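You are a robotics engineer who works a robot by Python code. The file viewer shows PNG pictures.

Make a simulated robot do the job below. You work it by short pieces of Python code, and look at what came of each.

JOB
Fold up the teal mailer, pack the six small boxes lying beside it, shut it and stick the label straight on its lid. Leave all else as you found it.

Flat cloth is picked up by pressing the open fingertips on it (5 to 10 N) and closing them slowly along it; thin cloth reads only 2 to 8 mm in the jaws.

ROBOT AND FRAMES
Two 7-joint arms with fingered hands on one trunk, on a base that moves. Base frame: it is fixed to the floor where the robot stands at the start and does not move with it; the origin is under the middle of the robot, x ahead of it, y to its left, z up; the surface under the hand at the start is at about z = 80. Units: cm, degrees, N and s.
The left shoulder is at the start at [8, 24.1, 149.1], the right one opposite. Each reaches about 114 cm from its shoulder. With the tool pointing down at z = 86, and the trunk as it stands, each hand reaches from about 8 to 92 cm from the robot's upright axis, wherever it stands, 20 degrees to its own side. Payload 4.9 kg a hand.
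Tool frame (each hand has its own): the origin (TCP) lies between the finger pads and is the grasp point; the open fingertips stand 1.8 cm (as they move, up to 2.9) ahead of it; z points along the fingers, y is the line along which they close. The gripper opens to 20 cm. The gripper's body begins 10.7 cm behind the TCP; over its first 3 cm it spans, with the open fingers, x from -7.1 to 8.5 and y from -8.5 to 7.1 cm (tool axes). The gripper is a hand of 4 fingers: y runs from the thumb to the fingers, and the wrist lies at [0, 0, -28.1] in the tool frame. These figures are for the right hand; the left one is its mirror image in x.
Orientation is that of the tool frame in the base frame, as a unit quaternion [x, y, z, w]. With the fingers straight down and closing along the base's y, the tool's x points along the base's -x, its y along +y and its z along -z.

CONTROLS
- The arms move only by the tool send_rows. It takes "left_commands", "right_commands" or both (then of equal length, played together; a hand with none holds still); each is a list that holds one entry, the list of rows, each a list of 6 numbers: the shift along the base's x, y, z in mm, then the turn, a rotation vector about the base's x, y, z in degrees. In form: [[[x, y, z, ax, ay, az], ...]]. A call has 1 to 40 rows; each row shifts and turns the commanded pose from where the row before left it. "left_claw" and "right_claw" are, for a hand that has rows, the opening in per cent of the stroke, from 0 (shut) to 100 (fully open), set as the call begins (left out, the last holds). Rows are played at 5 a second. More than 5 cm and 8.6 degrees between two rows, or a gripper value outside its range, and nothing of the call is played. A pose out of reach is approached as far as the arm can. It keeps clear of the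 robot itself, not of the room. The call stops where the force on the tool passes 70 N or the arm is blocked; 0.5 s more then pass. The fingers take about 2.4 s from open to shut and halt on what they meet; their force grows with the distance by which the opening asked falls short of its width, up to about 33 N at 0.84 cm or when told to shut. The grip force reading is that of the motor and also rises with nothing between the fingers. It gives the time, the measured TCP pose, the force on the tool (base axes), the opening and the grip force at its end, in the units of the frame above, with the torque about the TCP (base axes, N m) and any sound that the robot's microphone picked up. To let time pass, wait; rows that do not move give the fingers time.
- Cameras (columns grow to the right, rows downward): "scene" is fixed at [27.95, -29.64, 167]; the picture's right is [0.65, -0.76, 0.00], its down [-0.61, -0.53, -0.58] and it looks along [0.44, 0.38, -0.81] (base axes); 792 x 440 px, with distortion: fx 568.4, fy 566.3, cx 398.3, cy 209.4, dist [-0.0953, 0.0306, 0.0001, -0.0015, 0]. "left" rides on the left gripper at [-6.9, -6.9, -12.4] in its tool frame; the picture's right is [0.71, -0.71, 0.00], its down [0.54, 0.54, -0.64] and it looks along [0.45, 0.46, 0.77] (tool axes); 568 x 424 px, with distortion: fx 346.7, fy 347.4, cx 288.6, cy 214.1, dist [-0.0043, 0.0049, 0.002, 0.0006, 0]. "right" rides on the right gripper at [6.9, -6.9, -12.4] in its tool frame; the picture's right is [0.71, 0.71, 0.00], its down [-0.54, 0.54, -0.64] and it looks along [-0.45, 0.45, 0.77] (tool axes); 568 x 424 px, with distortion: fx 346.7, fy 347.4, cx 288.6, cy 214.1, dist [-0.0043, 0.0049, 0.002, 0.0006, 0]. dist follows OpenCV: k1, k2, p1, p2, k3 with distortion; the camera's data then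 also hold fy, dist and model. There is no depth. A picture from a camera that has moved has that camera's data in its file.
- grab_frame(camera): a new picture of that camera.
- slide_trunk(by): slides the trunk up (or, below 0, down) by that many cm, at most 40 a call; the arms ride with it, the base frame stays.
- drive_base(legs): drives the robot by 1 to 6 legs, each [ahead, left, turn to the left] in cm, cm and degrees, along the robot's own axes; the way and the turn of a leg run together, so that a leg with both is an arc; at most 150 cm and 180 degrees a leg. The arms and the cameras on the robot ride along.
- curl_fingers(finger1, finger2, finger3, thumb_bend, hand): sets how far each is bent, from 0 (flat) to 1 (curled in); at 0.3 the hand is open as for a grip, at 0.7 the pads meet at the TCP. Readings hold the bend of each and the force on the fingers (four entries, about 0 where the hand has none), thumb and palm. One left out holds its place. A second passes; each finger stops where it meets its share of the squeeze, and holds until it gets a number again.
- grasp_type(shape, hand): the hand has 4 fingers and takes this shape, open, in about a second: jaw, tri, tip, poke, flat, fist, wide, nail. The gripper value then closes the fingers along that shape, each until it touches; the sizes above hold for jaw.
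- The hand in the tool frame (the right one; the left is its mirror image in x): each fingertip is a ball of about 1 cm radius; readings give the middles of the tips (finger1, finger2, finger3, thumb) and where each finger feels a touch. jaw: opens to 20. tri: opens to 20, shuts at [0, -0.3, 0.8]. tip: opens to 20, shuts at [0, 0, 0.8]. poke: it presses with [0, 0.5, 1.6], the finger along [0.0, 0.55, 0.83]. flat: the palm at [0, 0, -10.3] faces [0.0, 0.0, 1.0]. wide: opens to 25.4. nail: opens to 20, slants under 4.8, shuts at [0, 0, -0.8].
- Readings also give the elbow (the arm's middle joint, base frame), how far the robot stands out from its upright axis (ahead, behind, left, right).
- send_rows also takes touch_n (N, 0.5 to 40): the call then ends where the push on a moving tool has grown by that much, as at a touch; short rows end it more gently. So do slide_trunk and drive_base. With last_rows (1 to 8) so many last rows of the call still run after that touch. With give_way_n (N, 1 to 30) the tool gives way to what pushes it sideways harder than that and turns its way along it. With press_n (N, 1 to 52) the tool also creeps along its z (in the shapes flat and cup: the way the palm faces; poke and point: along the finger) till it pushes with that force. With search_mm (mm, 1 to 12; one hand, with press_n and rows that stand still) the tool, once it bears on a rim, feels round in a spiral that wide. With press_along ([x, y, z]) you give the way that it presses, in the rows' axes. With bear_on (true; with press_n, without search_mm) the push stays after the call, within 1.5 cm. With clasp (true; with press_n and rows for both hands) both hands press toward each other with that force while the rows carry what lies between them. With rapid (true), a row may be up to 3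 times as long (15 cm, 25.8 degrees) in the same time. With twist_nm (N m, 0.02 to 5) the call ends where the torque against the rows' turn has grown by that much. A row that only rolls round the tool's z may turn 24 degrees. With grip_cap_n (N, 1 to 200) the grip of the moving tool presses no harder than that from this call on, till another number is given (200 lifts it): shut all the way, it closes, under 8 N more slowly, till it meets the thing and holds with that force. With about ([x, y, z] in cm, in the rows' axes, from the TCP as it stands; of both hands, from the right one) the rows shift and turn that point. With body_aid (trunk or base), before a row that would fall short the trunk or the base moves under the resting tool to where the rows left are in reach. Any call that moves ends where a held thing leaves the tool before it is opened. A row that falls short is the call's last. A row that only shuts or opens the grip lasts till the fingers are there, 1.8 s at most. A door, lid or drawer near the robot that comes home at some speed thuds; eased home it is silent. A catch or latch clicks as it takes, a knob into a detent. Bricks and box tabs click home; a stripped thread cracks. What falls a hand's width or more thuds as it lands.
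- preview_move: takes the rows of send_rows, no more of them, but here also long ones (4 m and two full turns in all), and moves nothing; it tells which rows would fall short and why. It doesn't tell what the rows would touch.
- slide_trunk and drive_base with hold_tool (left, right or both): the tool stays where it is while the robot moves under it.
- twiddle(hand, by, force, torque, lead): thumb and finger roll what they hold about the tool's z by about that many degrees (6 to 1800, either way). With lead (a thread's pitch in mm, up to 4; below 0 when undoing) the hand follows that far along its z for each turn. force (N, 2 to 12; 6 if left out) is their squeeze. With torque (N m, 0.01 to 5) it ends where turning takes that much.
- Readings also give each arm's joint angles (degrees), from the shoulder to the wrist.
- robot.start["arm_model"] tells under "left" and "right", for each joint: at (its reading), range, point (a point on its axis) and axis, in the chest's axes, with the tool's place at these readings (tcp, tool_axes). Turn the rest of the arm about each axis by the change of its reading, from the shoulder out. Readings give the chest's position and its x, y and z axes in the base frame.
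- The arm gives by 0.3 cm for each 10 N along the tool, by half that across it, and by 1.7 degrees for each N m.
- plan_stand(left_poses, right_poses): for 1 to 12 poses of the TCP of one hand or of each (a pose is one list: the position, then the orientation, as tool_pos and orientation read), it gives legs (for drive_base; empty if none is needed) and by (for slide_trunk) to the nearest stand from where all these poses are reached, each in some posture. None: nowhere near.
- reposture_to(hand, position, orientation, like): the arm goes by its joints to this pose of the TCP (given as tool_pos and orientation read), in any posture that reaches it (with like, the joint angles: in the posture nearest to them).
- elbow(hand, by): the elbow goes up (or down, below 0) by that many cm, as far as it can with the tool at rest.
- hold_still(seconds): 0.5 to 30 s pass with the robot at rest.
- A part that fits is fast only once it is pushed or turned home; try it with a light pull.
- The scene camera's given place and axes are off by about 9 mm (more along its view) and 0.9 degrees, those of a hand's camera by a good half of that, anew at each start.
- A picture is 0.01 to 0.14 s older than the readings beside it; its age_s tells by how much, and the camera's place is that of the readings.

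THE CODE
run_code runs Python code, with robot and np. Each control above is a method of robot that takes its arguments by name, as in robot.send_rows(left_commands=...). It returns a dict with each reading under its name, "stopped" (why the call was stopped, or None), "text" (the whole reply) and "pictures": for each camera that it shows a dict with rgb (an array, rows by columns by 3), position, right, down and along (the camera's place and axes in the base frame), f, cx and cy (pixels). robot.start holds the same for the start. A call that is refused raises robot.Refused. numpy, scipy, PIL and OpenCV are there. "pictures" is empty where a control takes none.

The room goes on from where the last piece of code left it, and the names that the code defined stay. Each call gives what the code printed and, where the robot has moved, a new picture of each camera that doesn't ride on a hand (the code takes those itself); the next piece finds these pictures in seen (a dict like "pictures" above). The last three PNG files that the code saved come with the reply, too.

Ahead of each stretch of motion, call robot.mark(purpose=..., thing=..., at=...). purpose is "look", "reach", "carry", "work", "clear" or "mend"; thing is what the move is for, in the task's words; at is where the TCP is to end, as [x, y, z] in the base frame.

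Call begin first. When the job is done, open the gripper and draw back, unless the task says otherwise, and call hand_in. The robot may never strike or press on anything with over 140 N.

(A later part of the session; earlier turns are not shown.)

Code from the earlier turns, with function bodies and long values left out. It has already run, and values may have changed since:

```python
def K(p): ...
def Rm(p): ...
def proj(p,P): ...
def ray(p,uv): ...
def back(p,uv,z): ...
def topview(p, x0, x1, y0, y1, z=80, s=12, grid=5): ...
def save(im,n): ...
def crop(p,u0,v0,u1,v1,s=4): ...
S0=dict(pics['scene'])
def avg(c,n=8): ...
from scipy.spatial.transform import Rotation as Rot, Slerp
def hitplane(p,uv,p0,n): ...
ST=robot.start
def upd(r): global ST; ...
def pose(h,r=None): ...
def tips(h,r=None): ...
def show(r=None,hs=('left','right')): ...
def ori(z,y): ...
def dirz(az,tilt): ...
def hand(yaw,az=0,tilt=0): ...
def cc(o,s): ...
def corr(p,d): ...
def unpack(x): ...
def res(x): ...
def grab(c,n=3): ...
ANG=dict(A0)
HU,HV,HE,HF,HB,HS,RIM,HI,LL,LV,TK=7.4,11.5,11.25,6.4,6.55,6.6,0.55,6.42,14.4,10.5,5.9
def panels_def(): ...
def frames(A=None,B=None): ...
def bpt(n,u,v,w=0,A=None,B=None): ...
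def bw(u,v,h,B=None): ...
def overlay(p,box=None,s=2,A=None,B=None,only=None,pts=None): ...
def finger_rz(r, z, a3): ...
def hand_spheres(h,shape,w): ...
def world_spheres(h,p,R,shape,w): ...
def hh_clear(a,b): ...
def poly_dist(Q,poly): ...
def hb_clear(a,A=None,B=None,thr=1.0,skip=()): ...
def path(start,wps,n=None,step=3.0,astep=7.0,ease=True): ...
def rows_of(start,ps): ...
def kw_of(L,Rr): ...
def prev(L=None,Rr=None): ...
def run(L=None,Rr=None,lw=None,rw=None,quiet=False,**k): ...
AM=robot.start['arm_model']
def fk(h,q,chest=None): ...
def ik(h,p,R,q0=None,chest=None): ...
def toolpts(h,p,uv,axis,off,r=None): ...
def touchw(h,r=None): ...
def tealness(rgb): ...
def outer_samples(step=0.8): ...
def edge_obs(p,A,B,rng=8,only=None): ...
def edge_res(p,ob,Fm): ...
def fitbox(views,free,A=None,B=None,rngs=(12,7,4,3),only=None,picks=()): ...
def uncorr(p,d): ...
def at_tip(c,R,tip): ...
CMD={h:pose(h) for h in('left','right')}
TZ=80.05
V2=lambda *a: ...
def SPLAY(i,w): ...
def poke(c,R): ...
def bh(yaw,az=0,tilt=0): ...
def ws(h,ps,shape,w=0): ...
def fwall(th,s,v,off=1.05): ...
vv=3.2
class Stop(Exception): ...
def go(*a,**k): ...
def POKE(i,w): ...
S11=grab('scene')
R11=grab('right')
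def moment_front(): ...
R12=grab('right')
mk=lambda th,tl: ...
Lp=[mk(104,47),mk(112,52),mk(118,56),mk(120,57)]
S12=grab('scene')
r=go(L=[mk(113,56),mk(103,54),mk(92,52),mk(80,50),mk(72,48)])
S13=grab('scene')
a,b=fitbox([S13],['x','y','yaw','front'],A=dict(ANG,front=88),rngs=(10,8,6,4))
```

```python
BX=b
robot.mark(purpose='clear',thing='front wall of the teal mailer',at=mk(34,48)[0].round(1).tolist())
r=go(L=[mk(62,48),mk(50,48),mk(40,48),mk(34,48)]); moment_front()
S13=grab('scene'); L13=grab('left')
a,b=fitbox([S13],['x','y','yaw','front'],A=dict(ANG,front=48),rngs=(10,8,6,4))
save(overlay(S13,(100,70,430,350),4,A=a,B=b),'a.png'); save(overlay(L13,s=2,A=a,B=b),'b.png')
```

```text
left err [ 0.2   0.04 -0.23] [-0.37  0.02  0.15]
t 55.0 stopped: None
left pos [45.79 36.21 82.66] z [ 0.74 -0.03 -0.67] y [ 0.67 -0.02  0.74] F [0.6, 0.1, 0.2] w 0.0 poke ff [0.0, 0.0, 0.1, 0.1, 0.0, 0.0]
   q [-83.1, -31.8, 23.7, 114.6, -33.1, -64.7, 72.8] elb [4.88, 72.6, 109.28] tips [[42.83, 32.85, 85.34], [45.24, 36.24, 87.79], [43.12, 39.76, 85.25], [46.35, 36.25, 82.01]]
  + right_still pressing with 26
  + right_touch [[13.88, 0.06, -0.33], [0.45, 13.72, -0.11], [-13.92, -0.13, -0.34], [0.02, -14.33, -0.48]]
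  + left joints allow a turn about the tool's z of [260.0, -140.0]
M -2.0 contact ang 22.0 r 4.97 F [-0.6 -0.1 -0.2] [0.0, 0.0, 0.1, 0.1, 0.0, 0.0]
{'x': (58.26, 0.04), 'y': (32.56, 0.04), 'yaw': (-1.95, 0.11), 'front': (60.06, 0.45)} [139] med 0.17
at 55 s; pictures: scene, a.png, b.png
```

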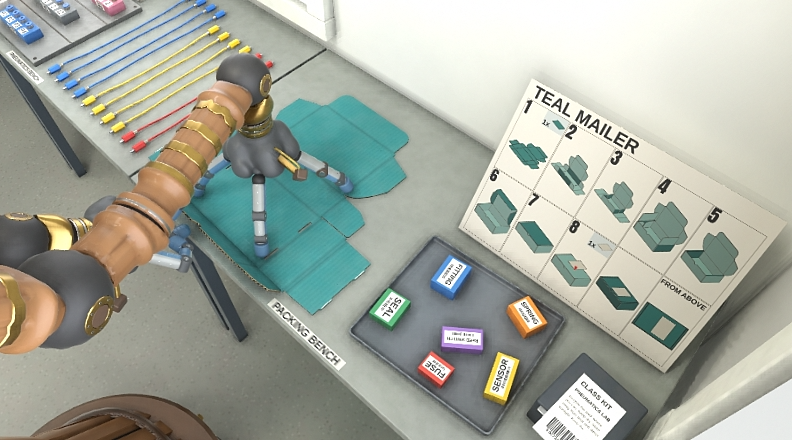

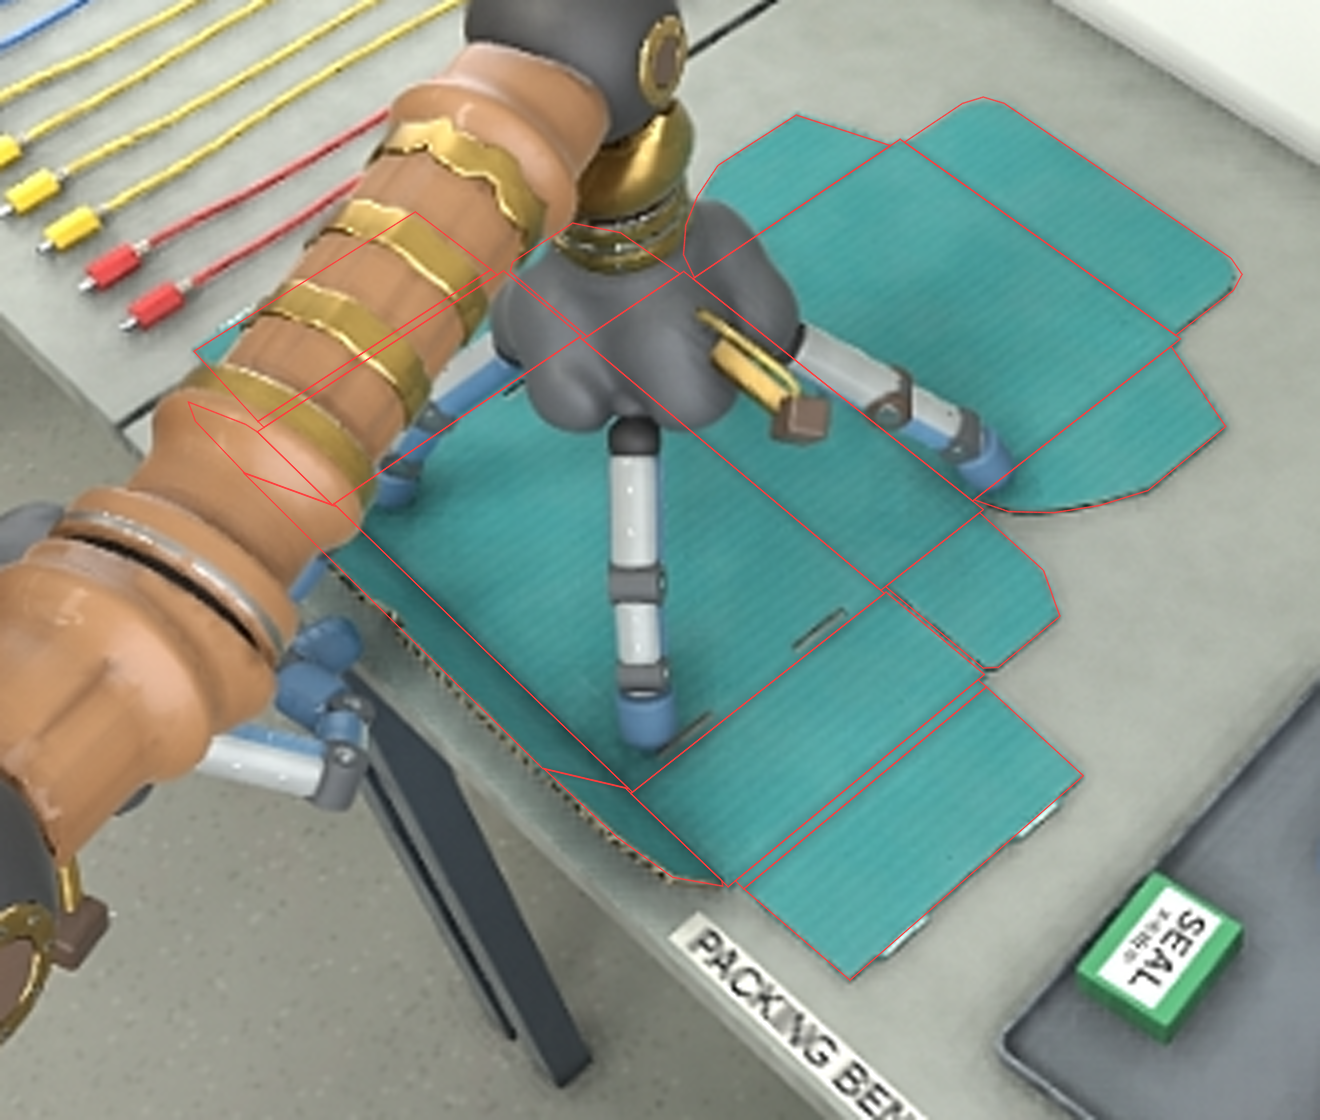

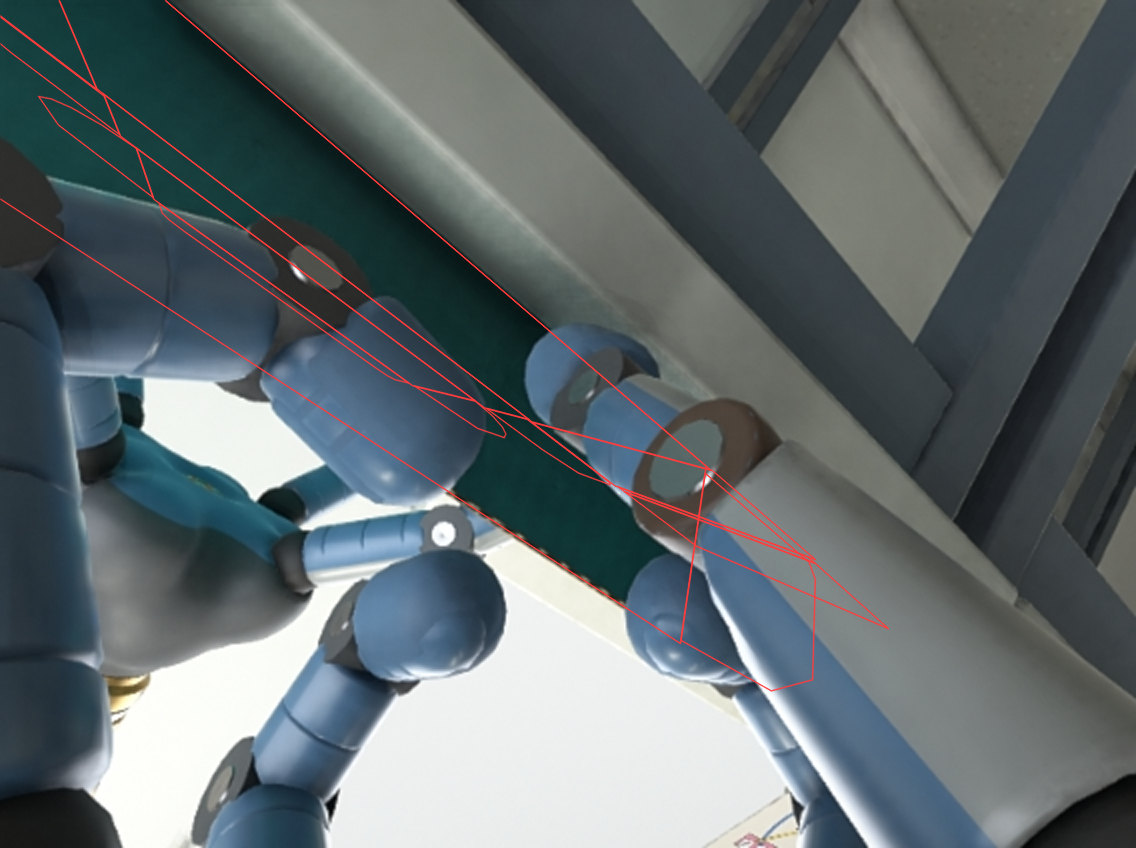

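```python
BX=b; ANG['front']=60
def through(L=None,Rr=None,**k):
    """as go, but goes on where the call only ended because lifted fingers counted as a lost hold"""
    while True:
        r=run(L,Rr,quiet=True,**k)
        s=r['stopped']
        if not s: break
        if 'held thing left' not in s: show(r); raise Stop(s)
        def rest(h,ps):
            if not ps: return None
            p,R=pose(h); d=[np.linalg.norm(q[0]-p)+0.3*np.degrees((q[1]*R.inv()).magnitude()) for q in ps[:6]]
            i=int(np.argmin(d)); return ps[min(i+1,len(ps)-1):]
        L,Rr=rest('left',L),rest('right',Rr)
        for h in('left','right'):
            ps=L if h=='left' else Rr
            if ps:
                q=ps[0]; p,R=CMD[h]
                if np.linalg.norm(q[0]-p)>4.5 or np.degrees((q[1]*R.inv()).magnitude())>8:
                    mid=((p+q[0])/2,Slerp([0,1],Rot.concatenate([R,q[1]]))(.5)); ps.insert(0,mid)
    show(r,[h for h,ps in(('left',L),('right',Rr)) if ps]); return r
p,R=pose('right'); tgt=bw(10.5,0,0.05); Rh=bh(135)
robot.mark(purpose='reach',thing='base of the teal mailer (hold down)',at=tgt.round(1).tolist())
CMD['right']=(p-[0,0,0.6],R)
Rp=[(p+[0,0,0.3],R),(p+[0.5,0,1.0],Rh),(p*.55+tgt*.45+[0,0,1.3],Rh),(tgt+[-0.6,0,0.9],Rh),(tgt+[0,0,0.3],Rh),(tgt,Rh)]
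r=through(Rr=Rp,L=[mk(38,48),mk(44,48),mk(50,48),mk(54,48)])
r=go(Rr=[CMD['right']]*3,press_n=24,bear_on=True,press_along=[0,0,-1]); print(touchw('right'))
Lp=[mk(t,tl) for t,tl in((66,48),(82,48),(98,47),(113,45),(127,42),(139,39),(149,36),(155,35),(156,35))]
print([hh_clear(ws('left',q,POKE),ws('right',pose('right'),SPLAY))[0] for q in Lp], hb_clear(ws('left',Lp[-1],POKE),A=dict(ANG,front=154)))
```

```text
t 57.4 stopped: None
left pos [46.8  36.17 84.29] z [ 0.74 -0.03 -0.67] y [ 0.67 -0.02  0.74] F [-0.4, -0.5, 0.1] w 0.0 poke ff [0.1, 0.1, 0.1, 0.1, 0.0, 0.1]
   q [-83.7, -31.7, 25.5, 116.4, -31.4, -65.8, 70.6] elb [4.79, 72.33, 109.38] tips [[43.84, 32.81, 86.97], [46.25, 36.2, 89.42], [44.13, 39.72, 86.88], [47.36, 36.21, 83.64]]
right pos [69.06 32.18 80.07] z [-0.01  0.   -1.  ] y [-0.69  0.73  0.01] F [-0.4, -0.5, 8.0] w 18.39 fingers ff [3.6, 0.8, 3.2, 0.0, 0.0, 0.1]
   q [-30.5, 34.5, 12.9, 53.3, -7.0, -87.2, -113.3] elb [30.56, 17.52, 114.77] tips [[59.02, 22.84, 80.96], [59.29, 41.9, 81.09], [79.15, 41.64, 80.93], [78.8, 21.82, 81.19]]
  + right_touch [[13.68, 0.04, -0.1], [0.38, 13.73, 0.04], [-13.88, -0.01, -0.15], None]
  + left joints allow a turn about the tool's z of [250.0, -150.0]
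  + right joints allow a turn about the tool's z of [300.0, -60.0]
right err [ 0.41  0.06 -0.09] [0.49 0.32 0.13]
t 58.3 stopped: None
right pos [69.16 32.26 80.01] z [-0.01  0.01 -1.  ] y [-0.68  0.73  0.01] F [-3.1, -1.5, 23.1] w 18.59 fingers ff [10.7, 2.7, 10.5, 0.0, 0.4, 0.0]
   q [-30.3, 35.0, 12.9, 52.1, -6.7, -86.5, -113.4] elb [30.78, 17.39, 115.02] tips [[58.83, 22.86, 80.91], [59.42, 42.0, 81.07], [79.27, 41.69, 80.91], [79.03, 21.83, 81.12]]
  + left_mean force [0.0, 0.12, 0.35]
  + right_mean force [-2.31, -0.92, 18.67]
  + right_still pressing with 24
  + right_touch [[13.89, 0.18, -0.31], [0.41, 13.79, -0.09], [-13.82, 0.07, -0.23], None]
  + right joints allow a turn about the tool's z of [300.0, -60.0]
[[58.91, 22.88, 80.3], [59.43, 42.03, 80.24], [79.19, 41.77, 80.27], None]
[np.float64(11.49), np.float64(10.39), np.float64(9.17), np.float64(7.64), np.float64(5.91), np.float64(4.42), np.float64(3.23), np.float64(2.75), np.float64(2.7)] {'front:f4.2': -0.46}
at 58 s; pictures: scene
```

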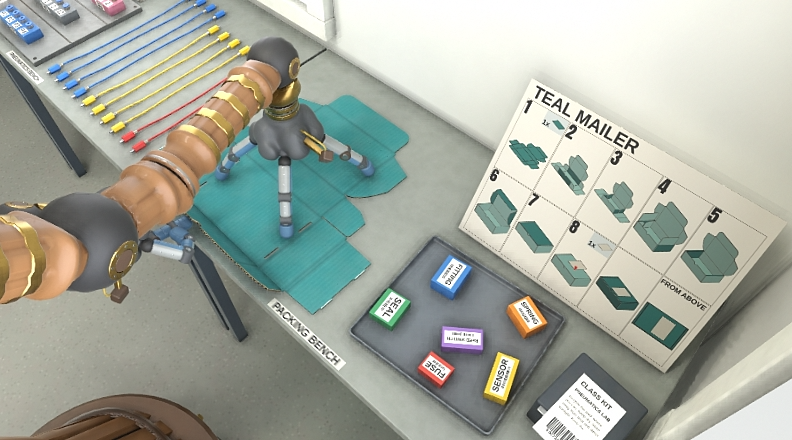

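```python
mk=lambda th,tl,s=5.1:poke(fwall(th,s,vv,0.85),bh(0,0,tl))
Lp=[mk(t,tl,s) for t,tl,s in((66,48,5.2),(82,48,5.2),(98,47,5.1),(113,45,5.1),(127,43,5),(139,41,5),(149,39,4.9),(155,38,4.9),(156,38,4.9))]
robot.mark(purpose='work',thing='front wall of the teal mailer',at=Lp[-1][0].round(1).tolist())
r=go(L=Lp); moment_front()
S14=grab('scene'); a,b=fitbox([S14],['x','y','yaw','front'],A=dict(ANG,front=152),rngs=(8,6,4))
save(overlay(S14,(100,70,430,350),4,A=a,B=b),'b.png')
Lp=[mk(t,tl,5.2) for t,tl in((147,39),(133,41),(117,42),(101,42),(88,42),(78,42),(74,42))]
robot.mark(purpose='clear',thing='front wall of the teal mailer',at=Lp[-1][0].round(1).tolist())
r=go(L=Lp); moment_front()
S15=grab('scene'); L15=grab('left'); a,b=fitbox([S15],['x','y','yaw','front'],A=dict(ANG,front=90),rngs=(10,8,6,4))
save(overlay(S15,(100,70,430,350),4,A=a,B=b),'a.png')
```

```text
left err [-0.44  0.06  0.58] [-0.03 -0.05 -0.2 ]
t 60.6 stopped: None
left pos [54.17 35.94 84.13] z [ 0.62 -0.02 -0.79] y [ 0.79 -0.03  0.62] F [-12.8, 3.9, 13.1] w 0.0 poke ff [0.0, 0.0, 0.0, 0.0, 24.3, 0.1]
   q [-88.2, -22.2, 44.8, 111.2, -12.6, -68.6, 49.3] elb [8.16, 65.99, 106.76] tips [[51.68, 32.56, 87.24], [54.51, 35.91, 89.27], [52.02, 39.47, 87.18], [54.96, 35.82, 84.36]]
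  + left_touch [None, None, None, [-0.62, 0.84, 1.51]]
  + right_still pressing with 24
  + right_touch [[13.99, 0.06, -0.26], [0.34, 13.67, -0.14], [-13.89, -0.08, -0.29], [0.0, -14.47, -0.49]]
  + left joints allow a turn about the tool's z of [230.0, -140.0]
M 104.9 contact ang 145.3 r 5.81 F [ 12.8  -3.9 -13.1] [0.0, 0.0, 0.0, 0.0, 24.3, 0.1]
{'x': (58.64, 0.04), 'y': (32.58, 0.04), 'yaw': (-2.11, 0.13), 'front': (152.0, 100.0)} [105] med 0.17
left err [0.05 0.27 0.06] [-0.   -0.1  -0.31]
t 62.3 stopped: None
left pos [48.24 36.37 85.57] z [ 0.67 -0.03 -0.74] y [ 0.74 -0.03  0.67] F [0.3, -0.2, 0.4] w 0.0 poke ff [0.0, 0.0, 0.0, 0.0, 0.1, 0.1]
   q [-85.3, -29.8, 32.2, 118.4, -20.8, -69.6, 61.3] elb [6.23, 71.43, 108.69] tips [[45.54, 33.0, 88.5], [48.22, 36.35, 90.73], [45.88, 39.92, 88.45], [48.87, 36.32, 84.99]]
  + right_still pressing with 24
  + right_touch [[13.96, 0.11, -0.34], [0.38, 13.76, -0.07], [-13.92, 0.09, -0.24], [-0.05, -14.41, -0.55]]
  + left joints allow a turn about the tool's z of [250.0, -150.0]
M -2.3 contact ang 66.6 r 5.28 F [-0.3  0.2 -0.4] [0.0, 0.0, 0.0, 0.0, 0.1, 0.1]
{'x': (58.65, 0.04), 'y': (32.6, 0.04), 'yaw': (-2.2, 0.12), 'front': (76.03, 0.49)} [133] med 0.21
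at 62 s; pictures: scene, b.png, a.png
```

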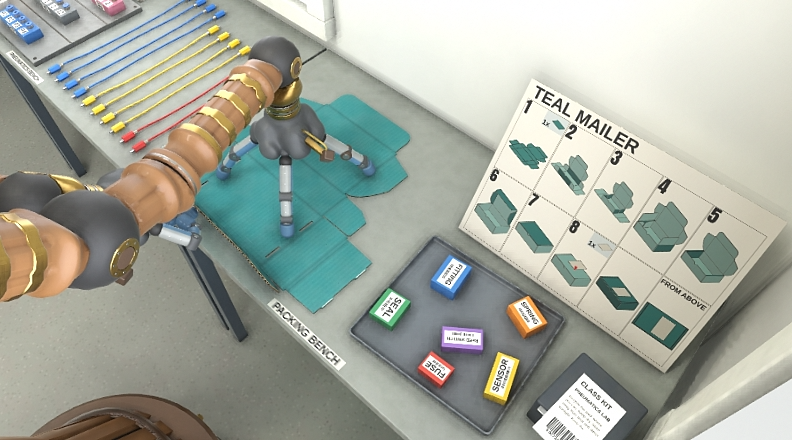

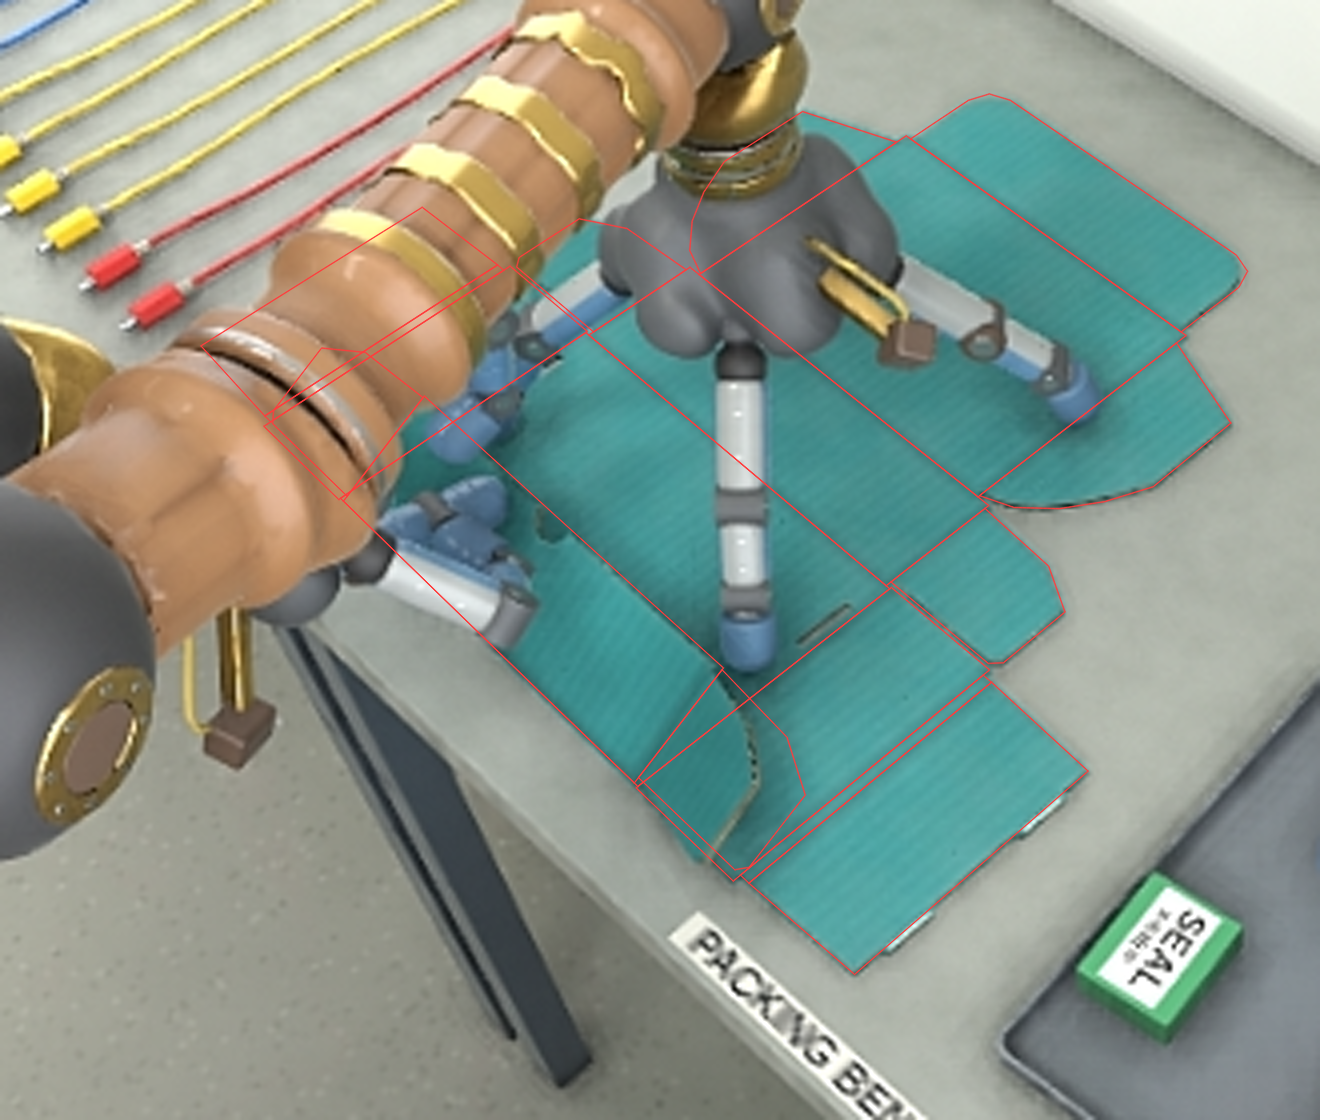

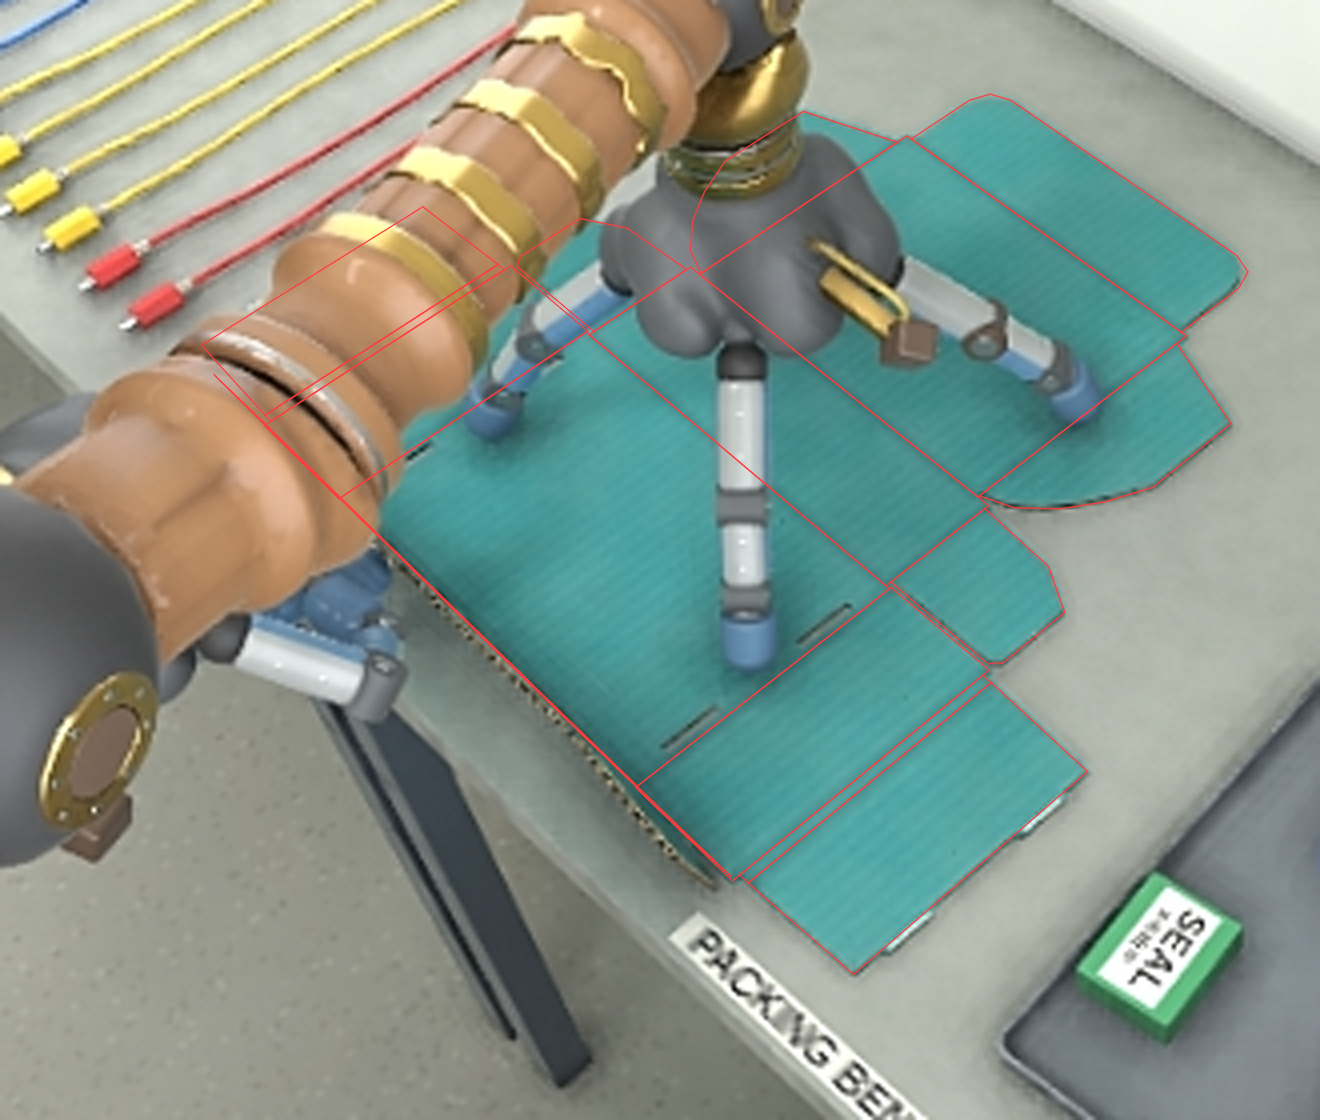

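```python
BX=b; ANG['front']=76
def POKE(i,w): return V2((5.2,-11.3),(3.6,-5.0),(1.7,-1.65),(0,0.8)) if i==3 else V2((5.2,-11.3),(9.0,-5.6),(5.95,-3.1),(3.45,-3.85))
def JAW(i,w):
    r=w/2+1; return finger_rz(r,0.8,np.interp(r,[1,4,11],[50,40,2]))
print('board',back(S0,[(112,14),(28,42),(122,33),(58,63)],82))
EDGE=46.65
Bp=dict(BX,x=51.0,yaw=-1.0)
def tilted(P,t): # point of the flat blank after tipping by t about the table edge
    o=np.array([EDGE,0,TZ]); return Rot.from_euler('y',-t,degrees=True).apply(np.array(P)-o)+o
peg=tilted(bw(19,13.8,0.1,Bp),20)+[0.35,0,-1.0-0.9]
print(peg)
Rpeg=hand(-91,-91,75)
print(Rpeg.apply([0,0,1]),Rpeg.apply([0,1,0]))
for dz in(0,-6,-12):
    ch=np.array(ST['chest position'])+[0,0,dz]
    q,e=ik('left',*poke(peg,Rpeg),chest=ch); print(dz,q,e,fk('left',q,ch)[2][3])
    q,e=ik('right',bw(-1.45,-2,2.1,Bp),hand(135,180,20),chest=ch); print(dz,q,e,fk('right',q,ch)[2][3])
    q,e=ik('right',bw(-1.45,-2,2.1,Bp)+[-1,0,1],hand(135,0,20),chest=ch); print(dz,q,e,fk('right',q,ch)[2][3])
Lp=path(CMD['left'],[poke([45,45,90],hand(-20,-20,48)),poke([56,58,92],hand(-60,-60,62)),poke(peg+[0,5,0.5],Rpeg)],step=4)
print(len(Lp)); prev(Lp)
```

```text
board [[ 73.49 106.25  82.  ]
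 [ 53.5  113.09  82.  ]
 [ 70.73  97.1   82.  ]
 [ 54.34  99.35  82.  ]]
[69.13 46.06 86.31]
[-0.02 -0.97 -0.26] [-0.   -0.26  0.97]
0 [-107.    -34.56   89.99   71.25  -68.51   66.9    76.86] 10.54832533280047 [ 16.78  74.89 112.46]
0 [ -36.8    20.01   14.12   76.1     3.48 -113.98 -110.07] 0.0005389866066866117 [ 21.    14.25 108.57]
0 [-40.36  -2.64   1.54 105.46 -12.26 -87.13 -97.52] 0.0006969110429241215 [  6.74   4.97 104.31]
-6 [-107.    -37.83   89.99   75.8   -65.92   67.65   81.4 ] 9.205498920401407 [ 17.39  76.85 107.97]
-6 [ -71.81   37.09   73.01   83.56  -35.83 -115.   -136.08] 0.002285650440920474 [ 17.67  28.94 108.29]
-6 [-40.68  -1.11   1.89 112.29 -12.33 -95.29 -99.34] 0.0007005682764228969 [ 7.66  5.73 98.39]
-12 [-107.    -41.53   89.99   80.44  -62.98   67.61   85.94] 8.183555477990247 [ 18.04  78.97 103.82]
-12 [ -74.92   47.6    82.51   89.6   -51.18 -115.   -145.99] 0.0017803042320368866 [ 17.86  34.8  107.49]
-12 [ -41.14    1.57    2.42  118.13  -12.71 -103.58 -101.32] 0.0007031316266387664 [ 9.25  7.09 92.59]
17
left hand would fall short: row 14, 15, 16, 17 (row 14: joint 1 at its end (1 is at the shoulder); short by 1.2 cm and 2.0 degrees; the last pose is in reach with the trunk moved by -15.0 cm; with body_aid the robot looks for a place from which the rows are in reach)
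left fingertips at the last pose, as now bent (base frame): [[65.9, 55.9, 88.0], [69.2, 54.8, 91.3], [72.7, 55.7, 88.0], [69.2, 51.2, 86.8]]
at 62 s; pictures: scene
```

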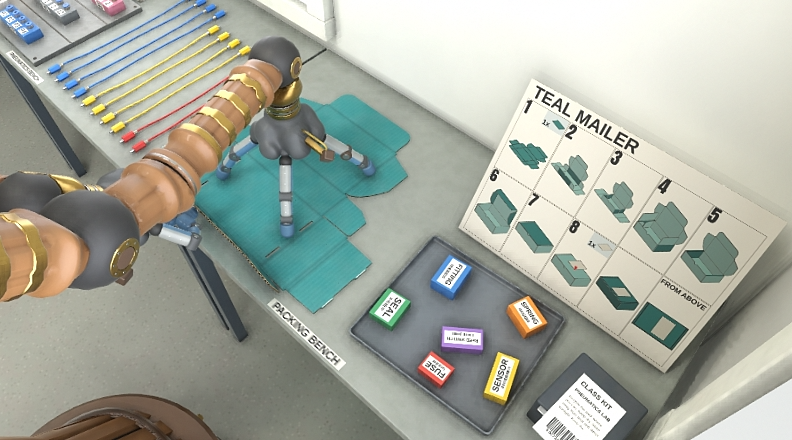

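```python
def ikall(h,p,R,chest=None,n=25,seed=0):
    rg=np.array(AM[h]['range']); rs=np.random.RandomState(seed); out=[]
    for i in range(n):
        q,e=ik(h,p,R,rs.uniform(rg[:,0]*.6,rg[:,1]*.6) if i else None,chest)
        if e<0.1: out.append((np.min(np.minimum(q-rg[:,0],rg[:,1]-q)),q))
    out.sort(key=lambda t:-t[0]); return out
for d in([0,0,0],[8,0,0],[10,4,0],[8,0,-6],[0,0,-15]):
    ch=np.array(ST['chest position'])+d
    o=ikall('left',*poke(peg,Rpeg),chest=ch,n=10)
    print(d,[(round(m),q.round().tolist(),fk('left',q,ch)[2][3].round().tolist()) for m,q in o[:3]])
print(robot.plan_stand(left_poses=[list(poke(peg,Rpeg)[0])+list(Rpeg.as_quat())],right_poses=[list(bw(-1.45,-2,2.1,Bp))+list(hand(135).as_quat())])['text'][:600])
```

```text
[0, 0, 0] []
[8, 0, 0] [(38, [53.0, 46.0, -97.0, 47.0, -42.0, 77.0, 60.0], [36.0, 75.0, 118.0]), (18, [39.0, 27.0, -35.0, 47.0, -92.0, 97.0, 68.0], [33.0, 65.0, 111.0]), (12, [27.0, 25.0, -11.0, 47.0, 74.0, -103.0, -113.0], [34.0, 61.0, 110.0])]
[10, 4, 0] [(43, [56.0, 46.0, -104.0, 56.0, -40.0, 70.0, 61.0], [36.0, 80.0, 118.0]), (15, [31.0, 20.0, -20.0, 56.0, -102.0, 100.0, 71.0], [32.0, 64.0, 108.0]), (14, [28.0, 19.0, -15.0, 56.0, 76.0, -101.0, -109.0], [32.0, 64.0, 108.0])]
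[8, 0, -6] [(43, [60.0, 51.0, -104.0, 61.0, -39.0, 71.0, 66.0], [34.0, 79.0, 115.0]), (11, [35.0, 22.0, -21.0, 61.0, -100.0, 104.0, 78.0], [31.0, 62.0, 103.0]), (9, [31.0, 22.0, -15.0, 61.0, 78.0, -106.0, -102.0], [31.0, 61.0, 103.0])]
[0, 0, -15] [(41, [52.0, 57.0, -94.0, 58.0, -38.0, 74.0, 73.0], [32.0, 79.0, 110.0]), (20, [41.0, 36.0, -44.0, 58.0, -81.0, 95.0, 85.0], [29.0, 69.0, 100.0]), (10, [26.0, 32.0, -13.0, 58.0, 81.0, -105.0, -95.0], [30.0, 63.0, 98.0])]
legs: [[15.0, 7.5, 0.0]]
by: -10.0
at 62 s; pictures: scene
```

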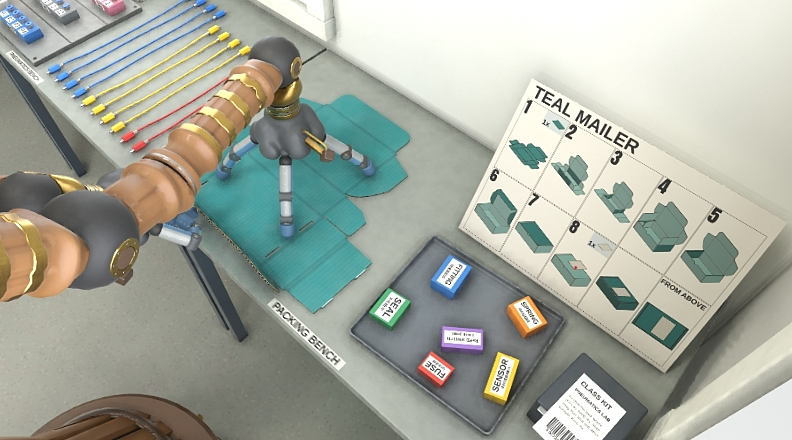

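```python
ch=np.array(ST['chest position'])+[10,4,0]
Lfree=(np.array([43.,55,94]),hand(-35,-35,45))
q0,e=ik('left',Lfree[0]+[10,4,0],Lfree[1],chest=ch); print(q0,e)
Lhov=poke(peg+[-1,9,6],hand(-88,-88,68))
for m,q1 in ikall('left',*Lhov,chest=ch,n=12)[:4]:
    print(round(m),q1.round())
    print([fk('left',q0+(q1-q0)*t,ch)[0].round().tolist() for t in np.linspace(0,1,7)])
Rj=bh(135); p,R=pose('right')
pre=bw(-0.2,-1.5,2.3); 
Rp=path((p,R),[(p+[-0.5,0,2.6],Rj),(bw(4,-1,4.2),Rj),(pre+[0.4,0,0.5],Rj),(pre,Rj)],n=10)
for q in Rp: print(q[0],hb_clear(ws('right',q,JAW,12),thr=0.3))
print(hb_clear(ws('right',(bw(-1.45,-1.5,2.25),Rj),JAW,12),thr=0.5))
```

```text
[-72.6  -66.    40.2  130.1   27.97 -29.83  13.59] 0.0031997745484269547
33 [  68.   59. -114.   73.  -37.   62.   67.]
[[53.0, 59.0, 94.0], [49.0, 40.0, 88.0], [57.0, 20.0, 100.0], [67.0, 11.0, 118.0], [72.0, 10.0, 127.0], [75.0, 22.0, 114.0], [68.0, 56.0, 93.0]]
6 [  38.   17.  -16.   73.   71. -109.  -99.]
[[53.0, 59.0, 94.0], [45.0, 58.0, 80.0], [41.0, 49.0, 73.0], [45.0, 39.0, 73.0], [54.0, 36.0, 78.0], [63.0, 42.0, 85.0], [68.0, 56.0, 93.0]]
4 [  31.   17.   -6.   73. -112.  111.   80.]
[[53.0, 59.0, 94.0], [58.0, 58.0, 95.0], [61.0, 53.0, 98.0], [63.0, 45.0, 101.0], [67.0, 39.0, 102.0], [69.0, 42.0, 98.0], [68.0, 56.0, 93.0]]
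1 [  22.   17.    7.   73.   64. -114. -101.]
[[53.0, 59.0, 94.0], [47.0, 61.0, 82.0], [44.0, 55.0, 74.0], [46.0, 47.0, 72.0], [53.0, 43.0, 76.0], [62.0, 46.0, 83.0], [68.0, 56.0, 93.0]]
[69.16 32.31 81.14] {'base:f1.2': -0.96, 'base:f2.2': -0.88, 'lid:f3.2': -0.93, 'lid:f4.2': -1.01, 'table:f1.2': -0.78, 'table:f2.2': -0.7, 'table:f3.2': -0.75, 'table:f4.2': -0.83}
[68.79 32.31 82.59] {}
[67.99 32.23 83.24] {}
[66.48 32.   83.74] {}
[64.66 31.72 84.09] {}
[62.91 31.48 84.25] {}
[61.36 31.31 84.07] {}
[59.82 31.16 83.48] {}
[58.78 31.11 82.84] {}
[58.39 31.11 82.35] {'base:f1.2': 0.27, 'base:f2.2': 0.27, 'base:f3.2': 0.27, 'base:f4.2': 0.27}
{'base:f1.2': 0.22, 'base:f2.2': 0.22, 'base:f3.2': 0.22, 'base:f4.2': 0.22, 'front:f1.0': 0.45, 'front:f1.1': -0.07, 'front:f1.2': 0.03, 'front:f2.0': 0.45, 'front:f2.1': -0.07, 'front:f2.2': 0.03, 'table:f1.2': 0.4, 'table:f2.2': 0.4, 'table:f3.2': 0.4, 'table:f4.2': 0.4}
at 62 s; pictures: none, as the robot has not moved
```

```python
p,R=pose('right'); CMD['right']=(p-[0,0,0.6],R)
Lp=path(CMD['left'],[poke([46.8,38,88],bh(0,0,42)),poke([47,47,93],hand(-8,-8,39)),(np.array([54.,59,95]),hand(-20,-20,35))],n=15)
Rl=[(p+[0,0,0.4],R),(p+[-0.2,0,1.8],R),(p+[-0.8,0,2.9],Rj)]
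Rp=path(Rl[-1],[(bw(4,-1,4.2),Rj),(pre+[0.4,0,0.5],Rj),(pre,Rj)],n=12)
for a_,b_ in zip(Lp,Rl+Rp): print(hb_clear(ws('left',a_,POKE),thr=0.8),hh_clear(ws('left',a_,POKE),ws('right',b_,SPLAY))[0],end='; ')
prev(Lp,Rl+Rp)
robot.mark(purpose='reach',thing='foot of the front wall of the teal mailer',at=pre.round(1).tolist())
r=through(L=Lp[:3],Rr=Rl)
r=go(Lp[3:],Rp,rw=12); print(r['right_shape'],r['right_fingertips'])
S16=grab('scene'); R16=grab('right'); a,b=fitbox([S16],['x','y','yaw','front','eFR'],rngs=(8,6,4))
save(overlay(S16,(100,70,430,350),4,A=a,B=b),'a.png'); save(overlay(R16,s=2,A=a,B=b),'b.png')
```

```text
{'front:f4.2': 0.78} 11.41; {} 12.14; {} 11.52; {} 10.99; {} 10.3; {} 10.04; {} 10.16; {} 10.47; {} 10.93; {} 11.66; {} 12.06; {} 12.72; {} 13.77; {} 14.64; {} 15.23; every row is in reach
left fingertips at the last pose, as now bent (base frame): [[50.8, 56.8, 98.2], [54.6, 59.0, 100.1], [53.1, 63.2, 98.2], [54.5, 59.1, 94.3]]
right fingertips at the last pose, as now bent (base frame): [[47.6, 21.6, 82.8], [48.4, 40.8, 82.5], [68.2, 40.5, 82.6], [67.8, 20.5, 83.2]]
t 64.1 stopped: None
left pos [45.9  38.94 89.43] z [ 0.67 -0.03 -0.74] y [ 0.74 -0.03  0.67] F [0.5, -0.2, -0.6] w 0.0 poke ff [0.1, 0.1, 0.0, 0.0, 0.0, 0.1]
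   q [-83.0, -34.8, 30.1, 127.1, -19.2, -73.2, 60.7] elb [4.9, 74.57, 110.12] tips [[43.18, 35.6, 92.39], [45.89, 38.94, 94.59], [43.57, 42.51, 92.31], [46.45, 38.94, 88.88]]
right pos [68.25 32.51 83.03] z [ 0.  0. -1.] y [-0.68  0.73 -0.  ] F [-0.2, 0.2, -0.9] w 18.43 fingers ff [0.0, 0.0, 0.0, 0.1, 0.0, 0.0]
   q [-31.4, 32.6, 12.1, 60.6, -6.5, -92.3, -112.5] elb [29.25, 17.13, 113.52] tips [[58.14, 23.16, 83.74], [58.65, 42.19, 83.82], [78.38, 41.89, 83.93], [77.99, 21.96, 84.43]]
  + left joints allow a turn about the tool's z of [250.0, -160.0]
  + right joints allow a turn about the tool's z of [310.0, -70.0]
left err [-0.38  0.16  0.1 ] [-0.25 -0.03  0.21]
right err [-0.21  0.15  0.02] [ 0.08 -0.21  0.27]
t 67.5 stopped: None
left pos [53.62 59.16 95.1 ] z [ 0.54 -0.2  -0.82] y [ 0.77 -0.27  0.58] F [-0.3, 0.1, 0.8] w 0.0 poke ff [0.0, 0.0, 0.0, 0.0, 0.0, 0.1]
   q [-79.4, -52.6, 58.8, 125.8, 32.0, -57.4, 18.9] elb [2.52, 86.44, 119.95] tips [[50.38, 56.65, 98.34], [54.19, 58.96, 100.22], [52.79, 63.14, 98.25], [54.08, 59.02, 94.48]]
right pos [58.18 31.26 82.37] z [ 0.  0. -1.] y [-0.68  0.73 -0.  ] F [-0.4, 0.0, 0.0] w 11.95 jaw ff [0.0, 0.1, 0.0, 0.0, 0.0, 0.1]
   q [-36.3, 18.2, 11.5, 81.7, -3.7, -99.2, -108.6] elb [20.2, 13.52, 107.95] tips [[53.02, 26.46, 81.6], [53.44, 36.34, 81.47], [63.3, 36.04, 81.58], [62.96, 26.24, 81.57]]
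  + left joints allow a turn about the tool's z of [210.0, -200.0]
  + right joints allow a turn about the tool's z of [320.0, -70.0]
jaw [[7.05, 0.02, 0.74], [0.0, 6.95, 0.89], [-7.0, 0.0, 0.82], [-0.06, -6.93, 0.81]]
{'x': (58.62, 0.04), 'y': (32.57, 0.04), 'yaw': (-2.21, 0.12), 'front': (75.48, 0.6), 'eFR': (-2.01, 1.26)} [138] med 0.21
at 68 s; pictures: scene, a.png, b.png
```

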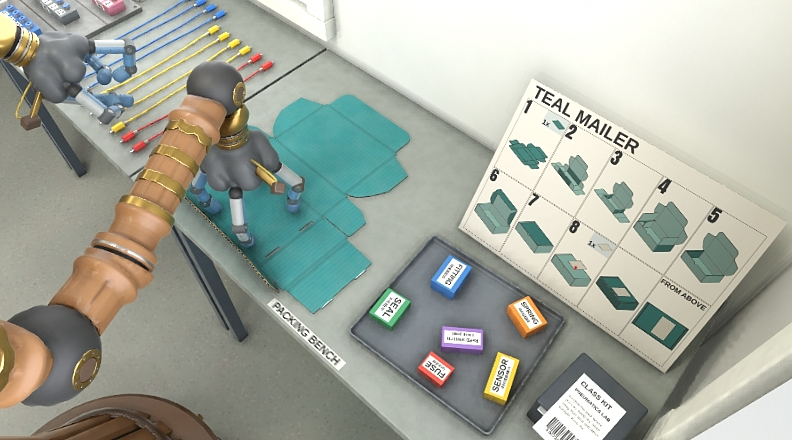

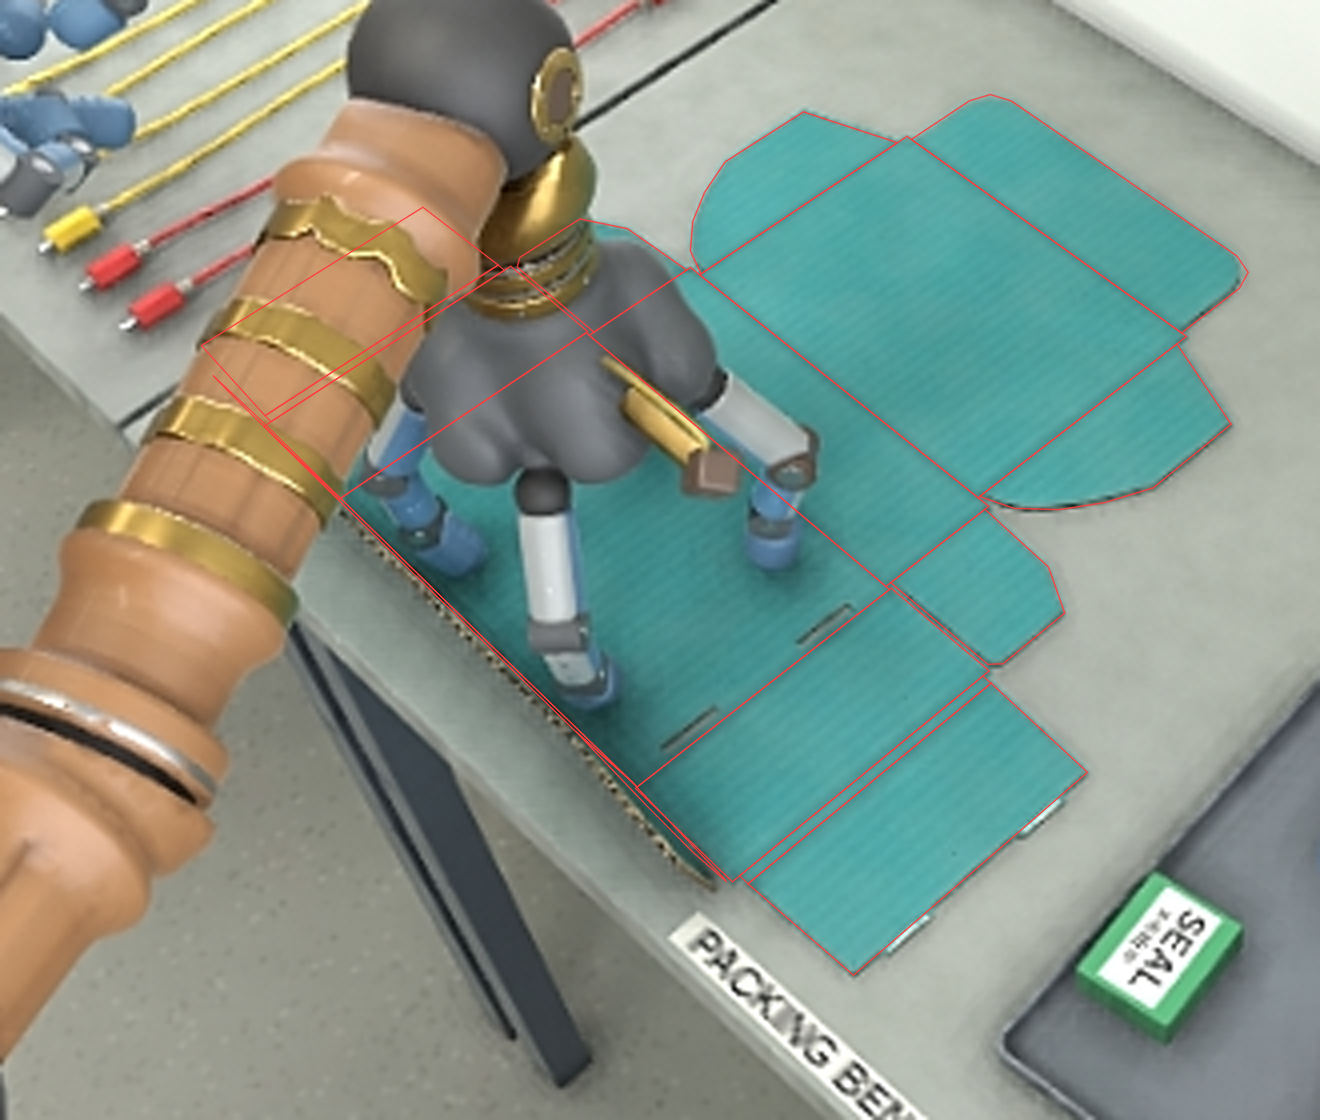

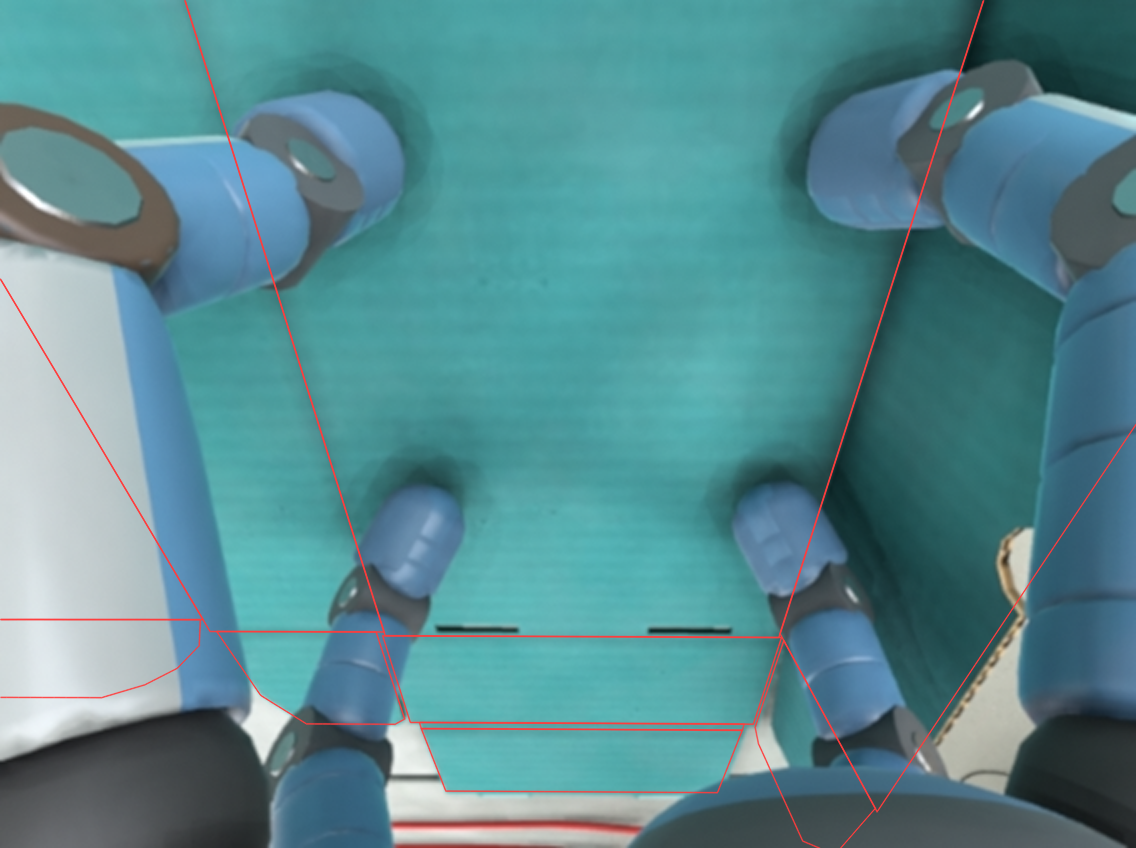

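```python
BX=b; ANG['front']=75
Bp=dict(BX,x=51.0,yaw=-0.3)
tg=bw(-1.4,-1.5,2.25,Bp); Rq=hand(134.7)
robot.mark(purpose='carry',thing='teal mailer (slide it over the table edge)',at=tg.round(1).tolist())
Rp=path(CMD['right'],[(bw(-1.3,-1.5,2.25),Rj),(tg,Rq)],step=1.0)
r=go(Rr=Rp); print(touchw('right'))
S17=grab('scene'); R17=grab('right'); a,b=fitbox([S17],['x','y','yaw','front'],B=Bp,rngs=(12,8,6,4))
save(overlay(S17,(100,70,430,350),4,A=a,B=b),'a.png'); save(overlay(R17,s=2,A=a,B=b),'b.png')
```

```text
right err [-0.01  0.21  0.08] [-0.08 -0.41  0.12]
t 70.2 stopped: None
right pos [49.58 31.29 82.38] z [ 0.01 -0.   -1.  ] y [-0.7   0.71 -0.01] F [0.1, -0.3, -0.2] w 11.98 jaw ff [0.1, 0.3, 0.0, 0.1, 0.1, 0.1]
   q [-39.9, 8.2, 8.8, 94.8, -1.6, -102.4, -104.2] elb [13.63, 10.0, 105.51] tips [[44.57, 26.33, 81.61], [44.74, 36.18, 81.53], [54.55, 36.22, 81.59], [54.51, 26.42, 81.61]]
  + right_touch [None, [0.71, 9.15, -0.96], None, None]
  + right joints allow a turn about the tool's z of [280.0, -70.0]
[None, [42.62, 37.28, 83.28], None, None]
{'x': (51.28, 0.03), 'y': (32.62, 0.04), 'yaw': (-0.28, 0.1), 'front': (64.68, 0.81)} [138] med 0.2
at 70 s; pictures: scene, a.png, b.png
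```

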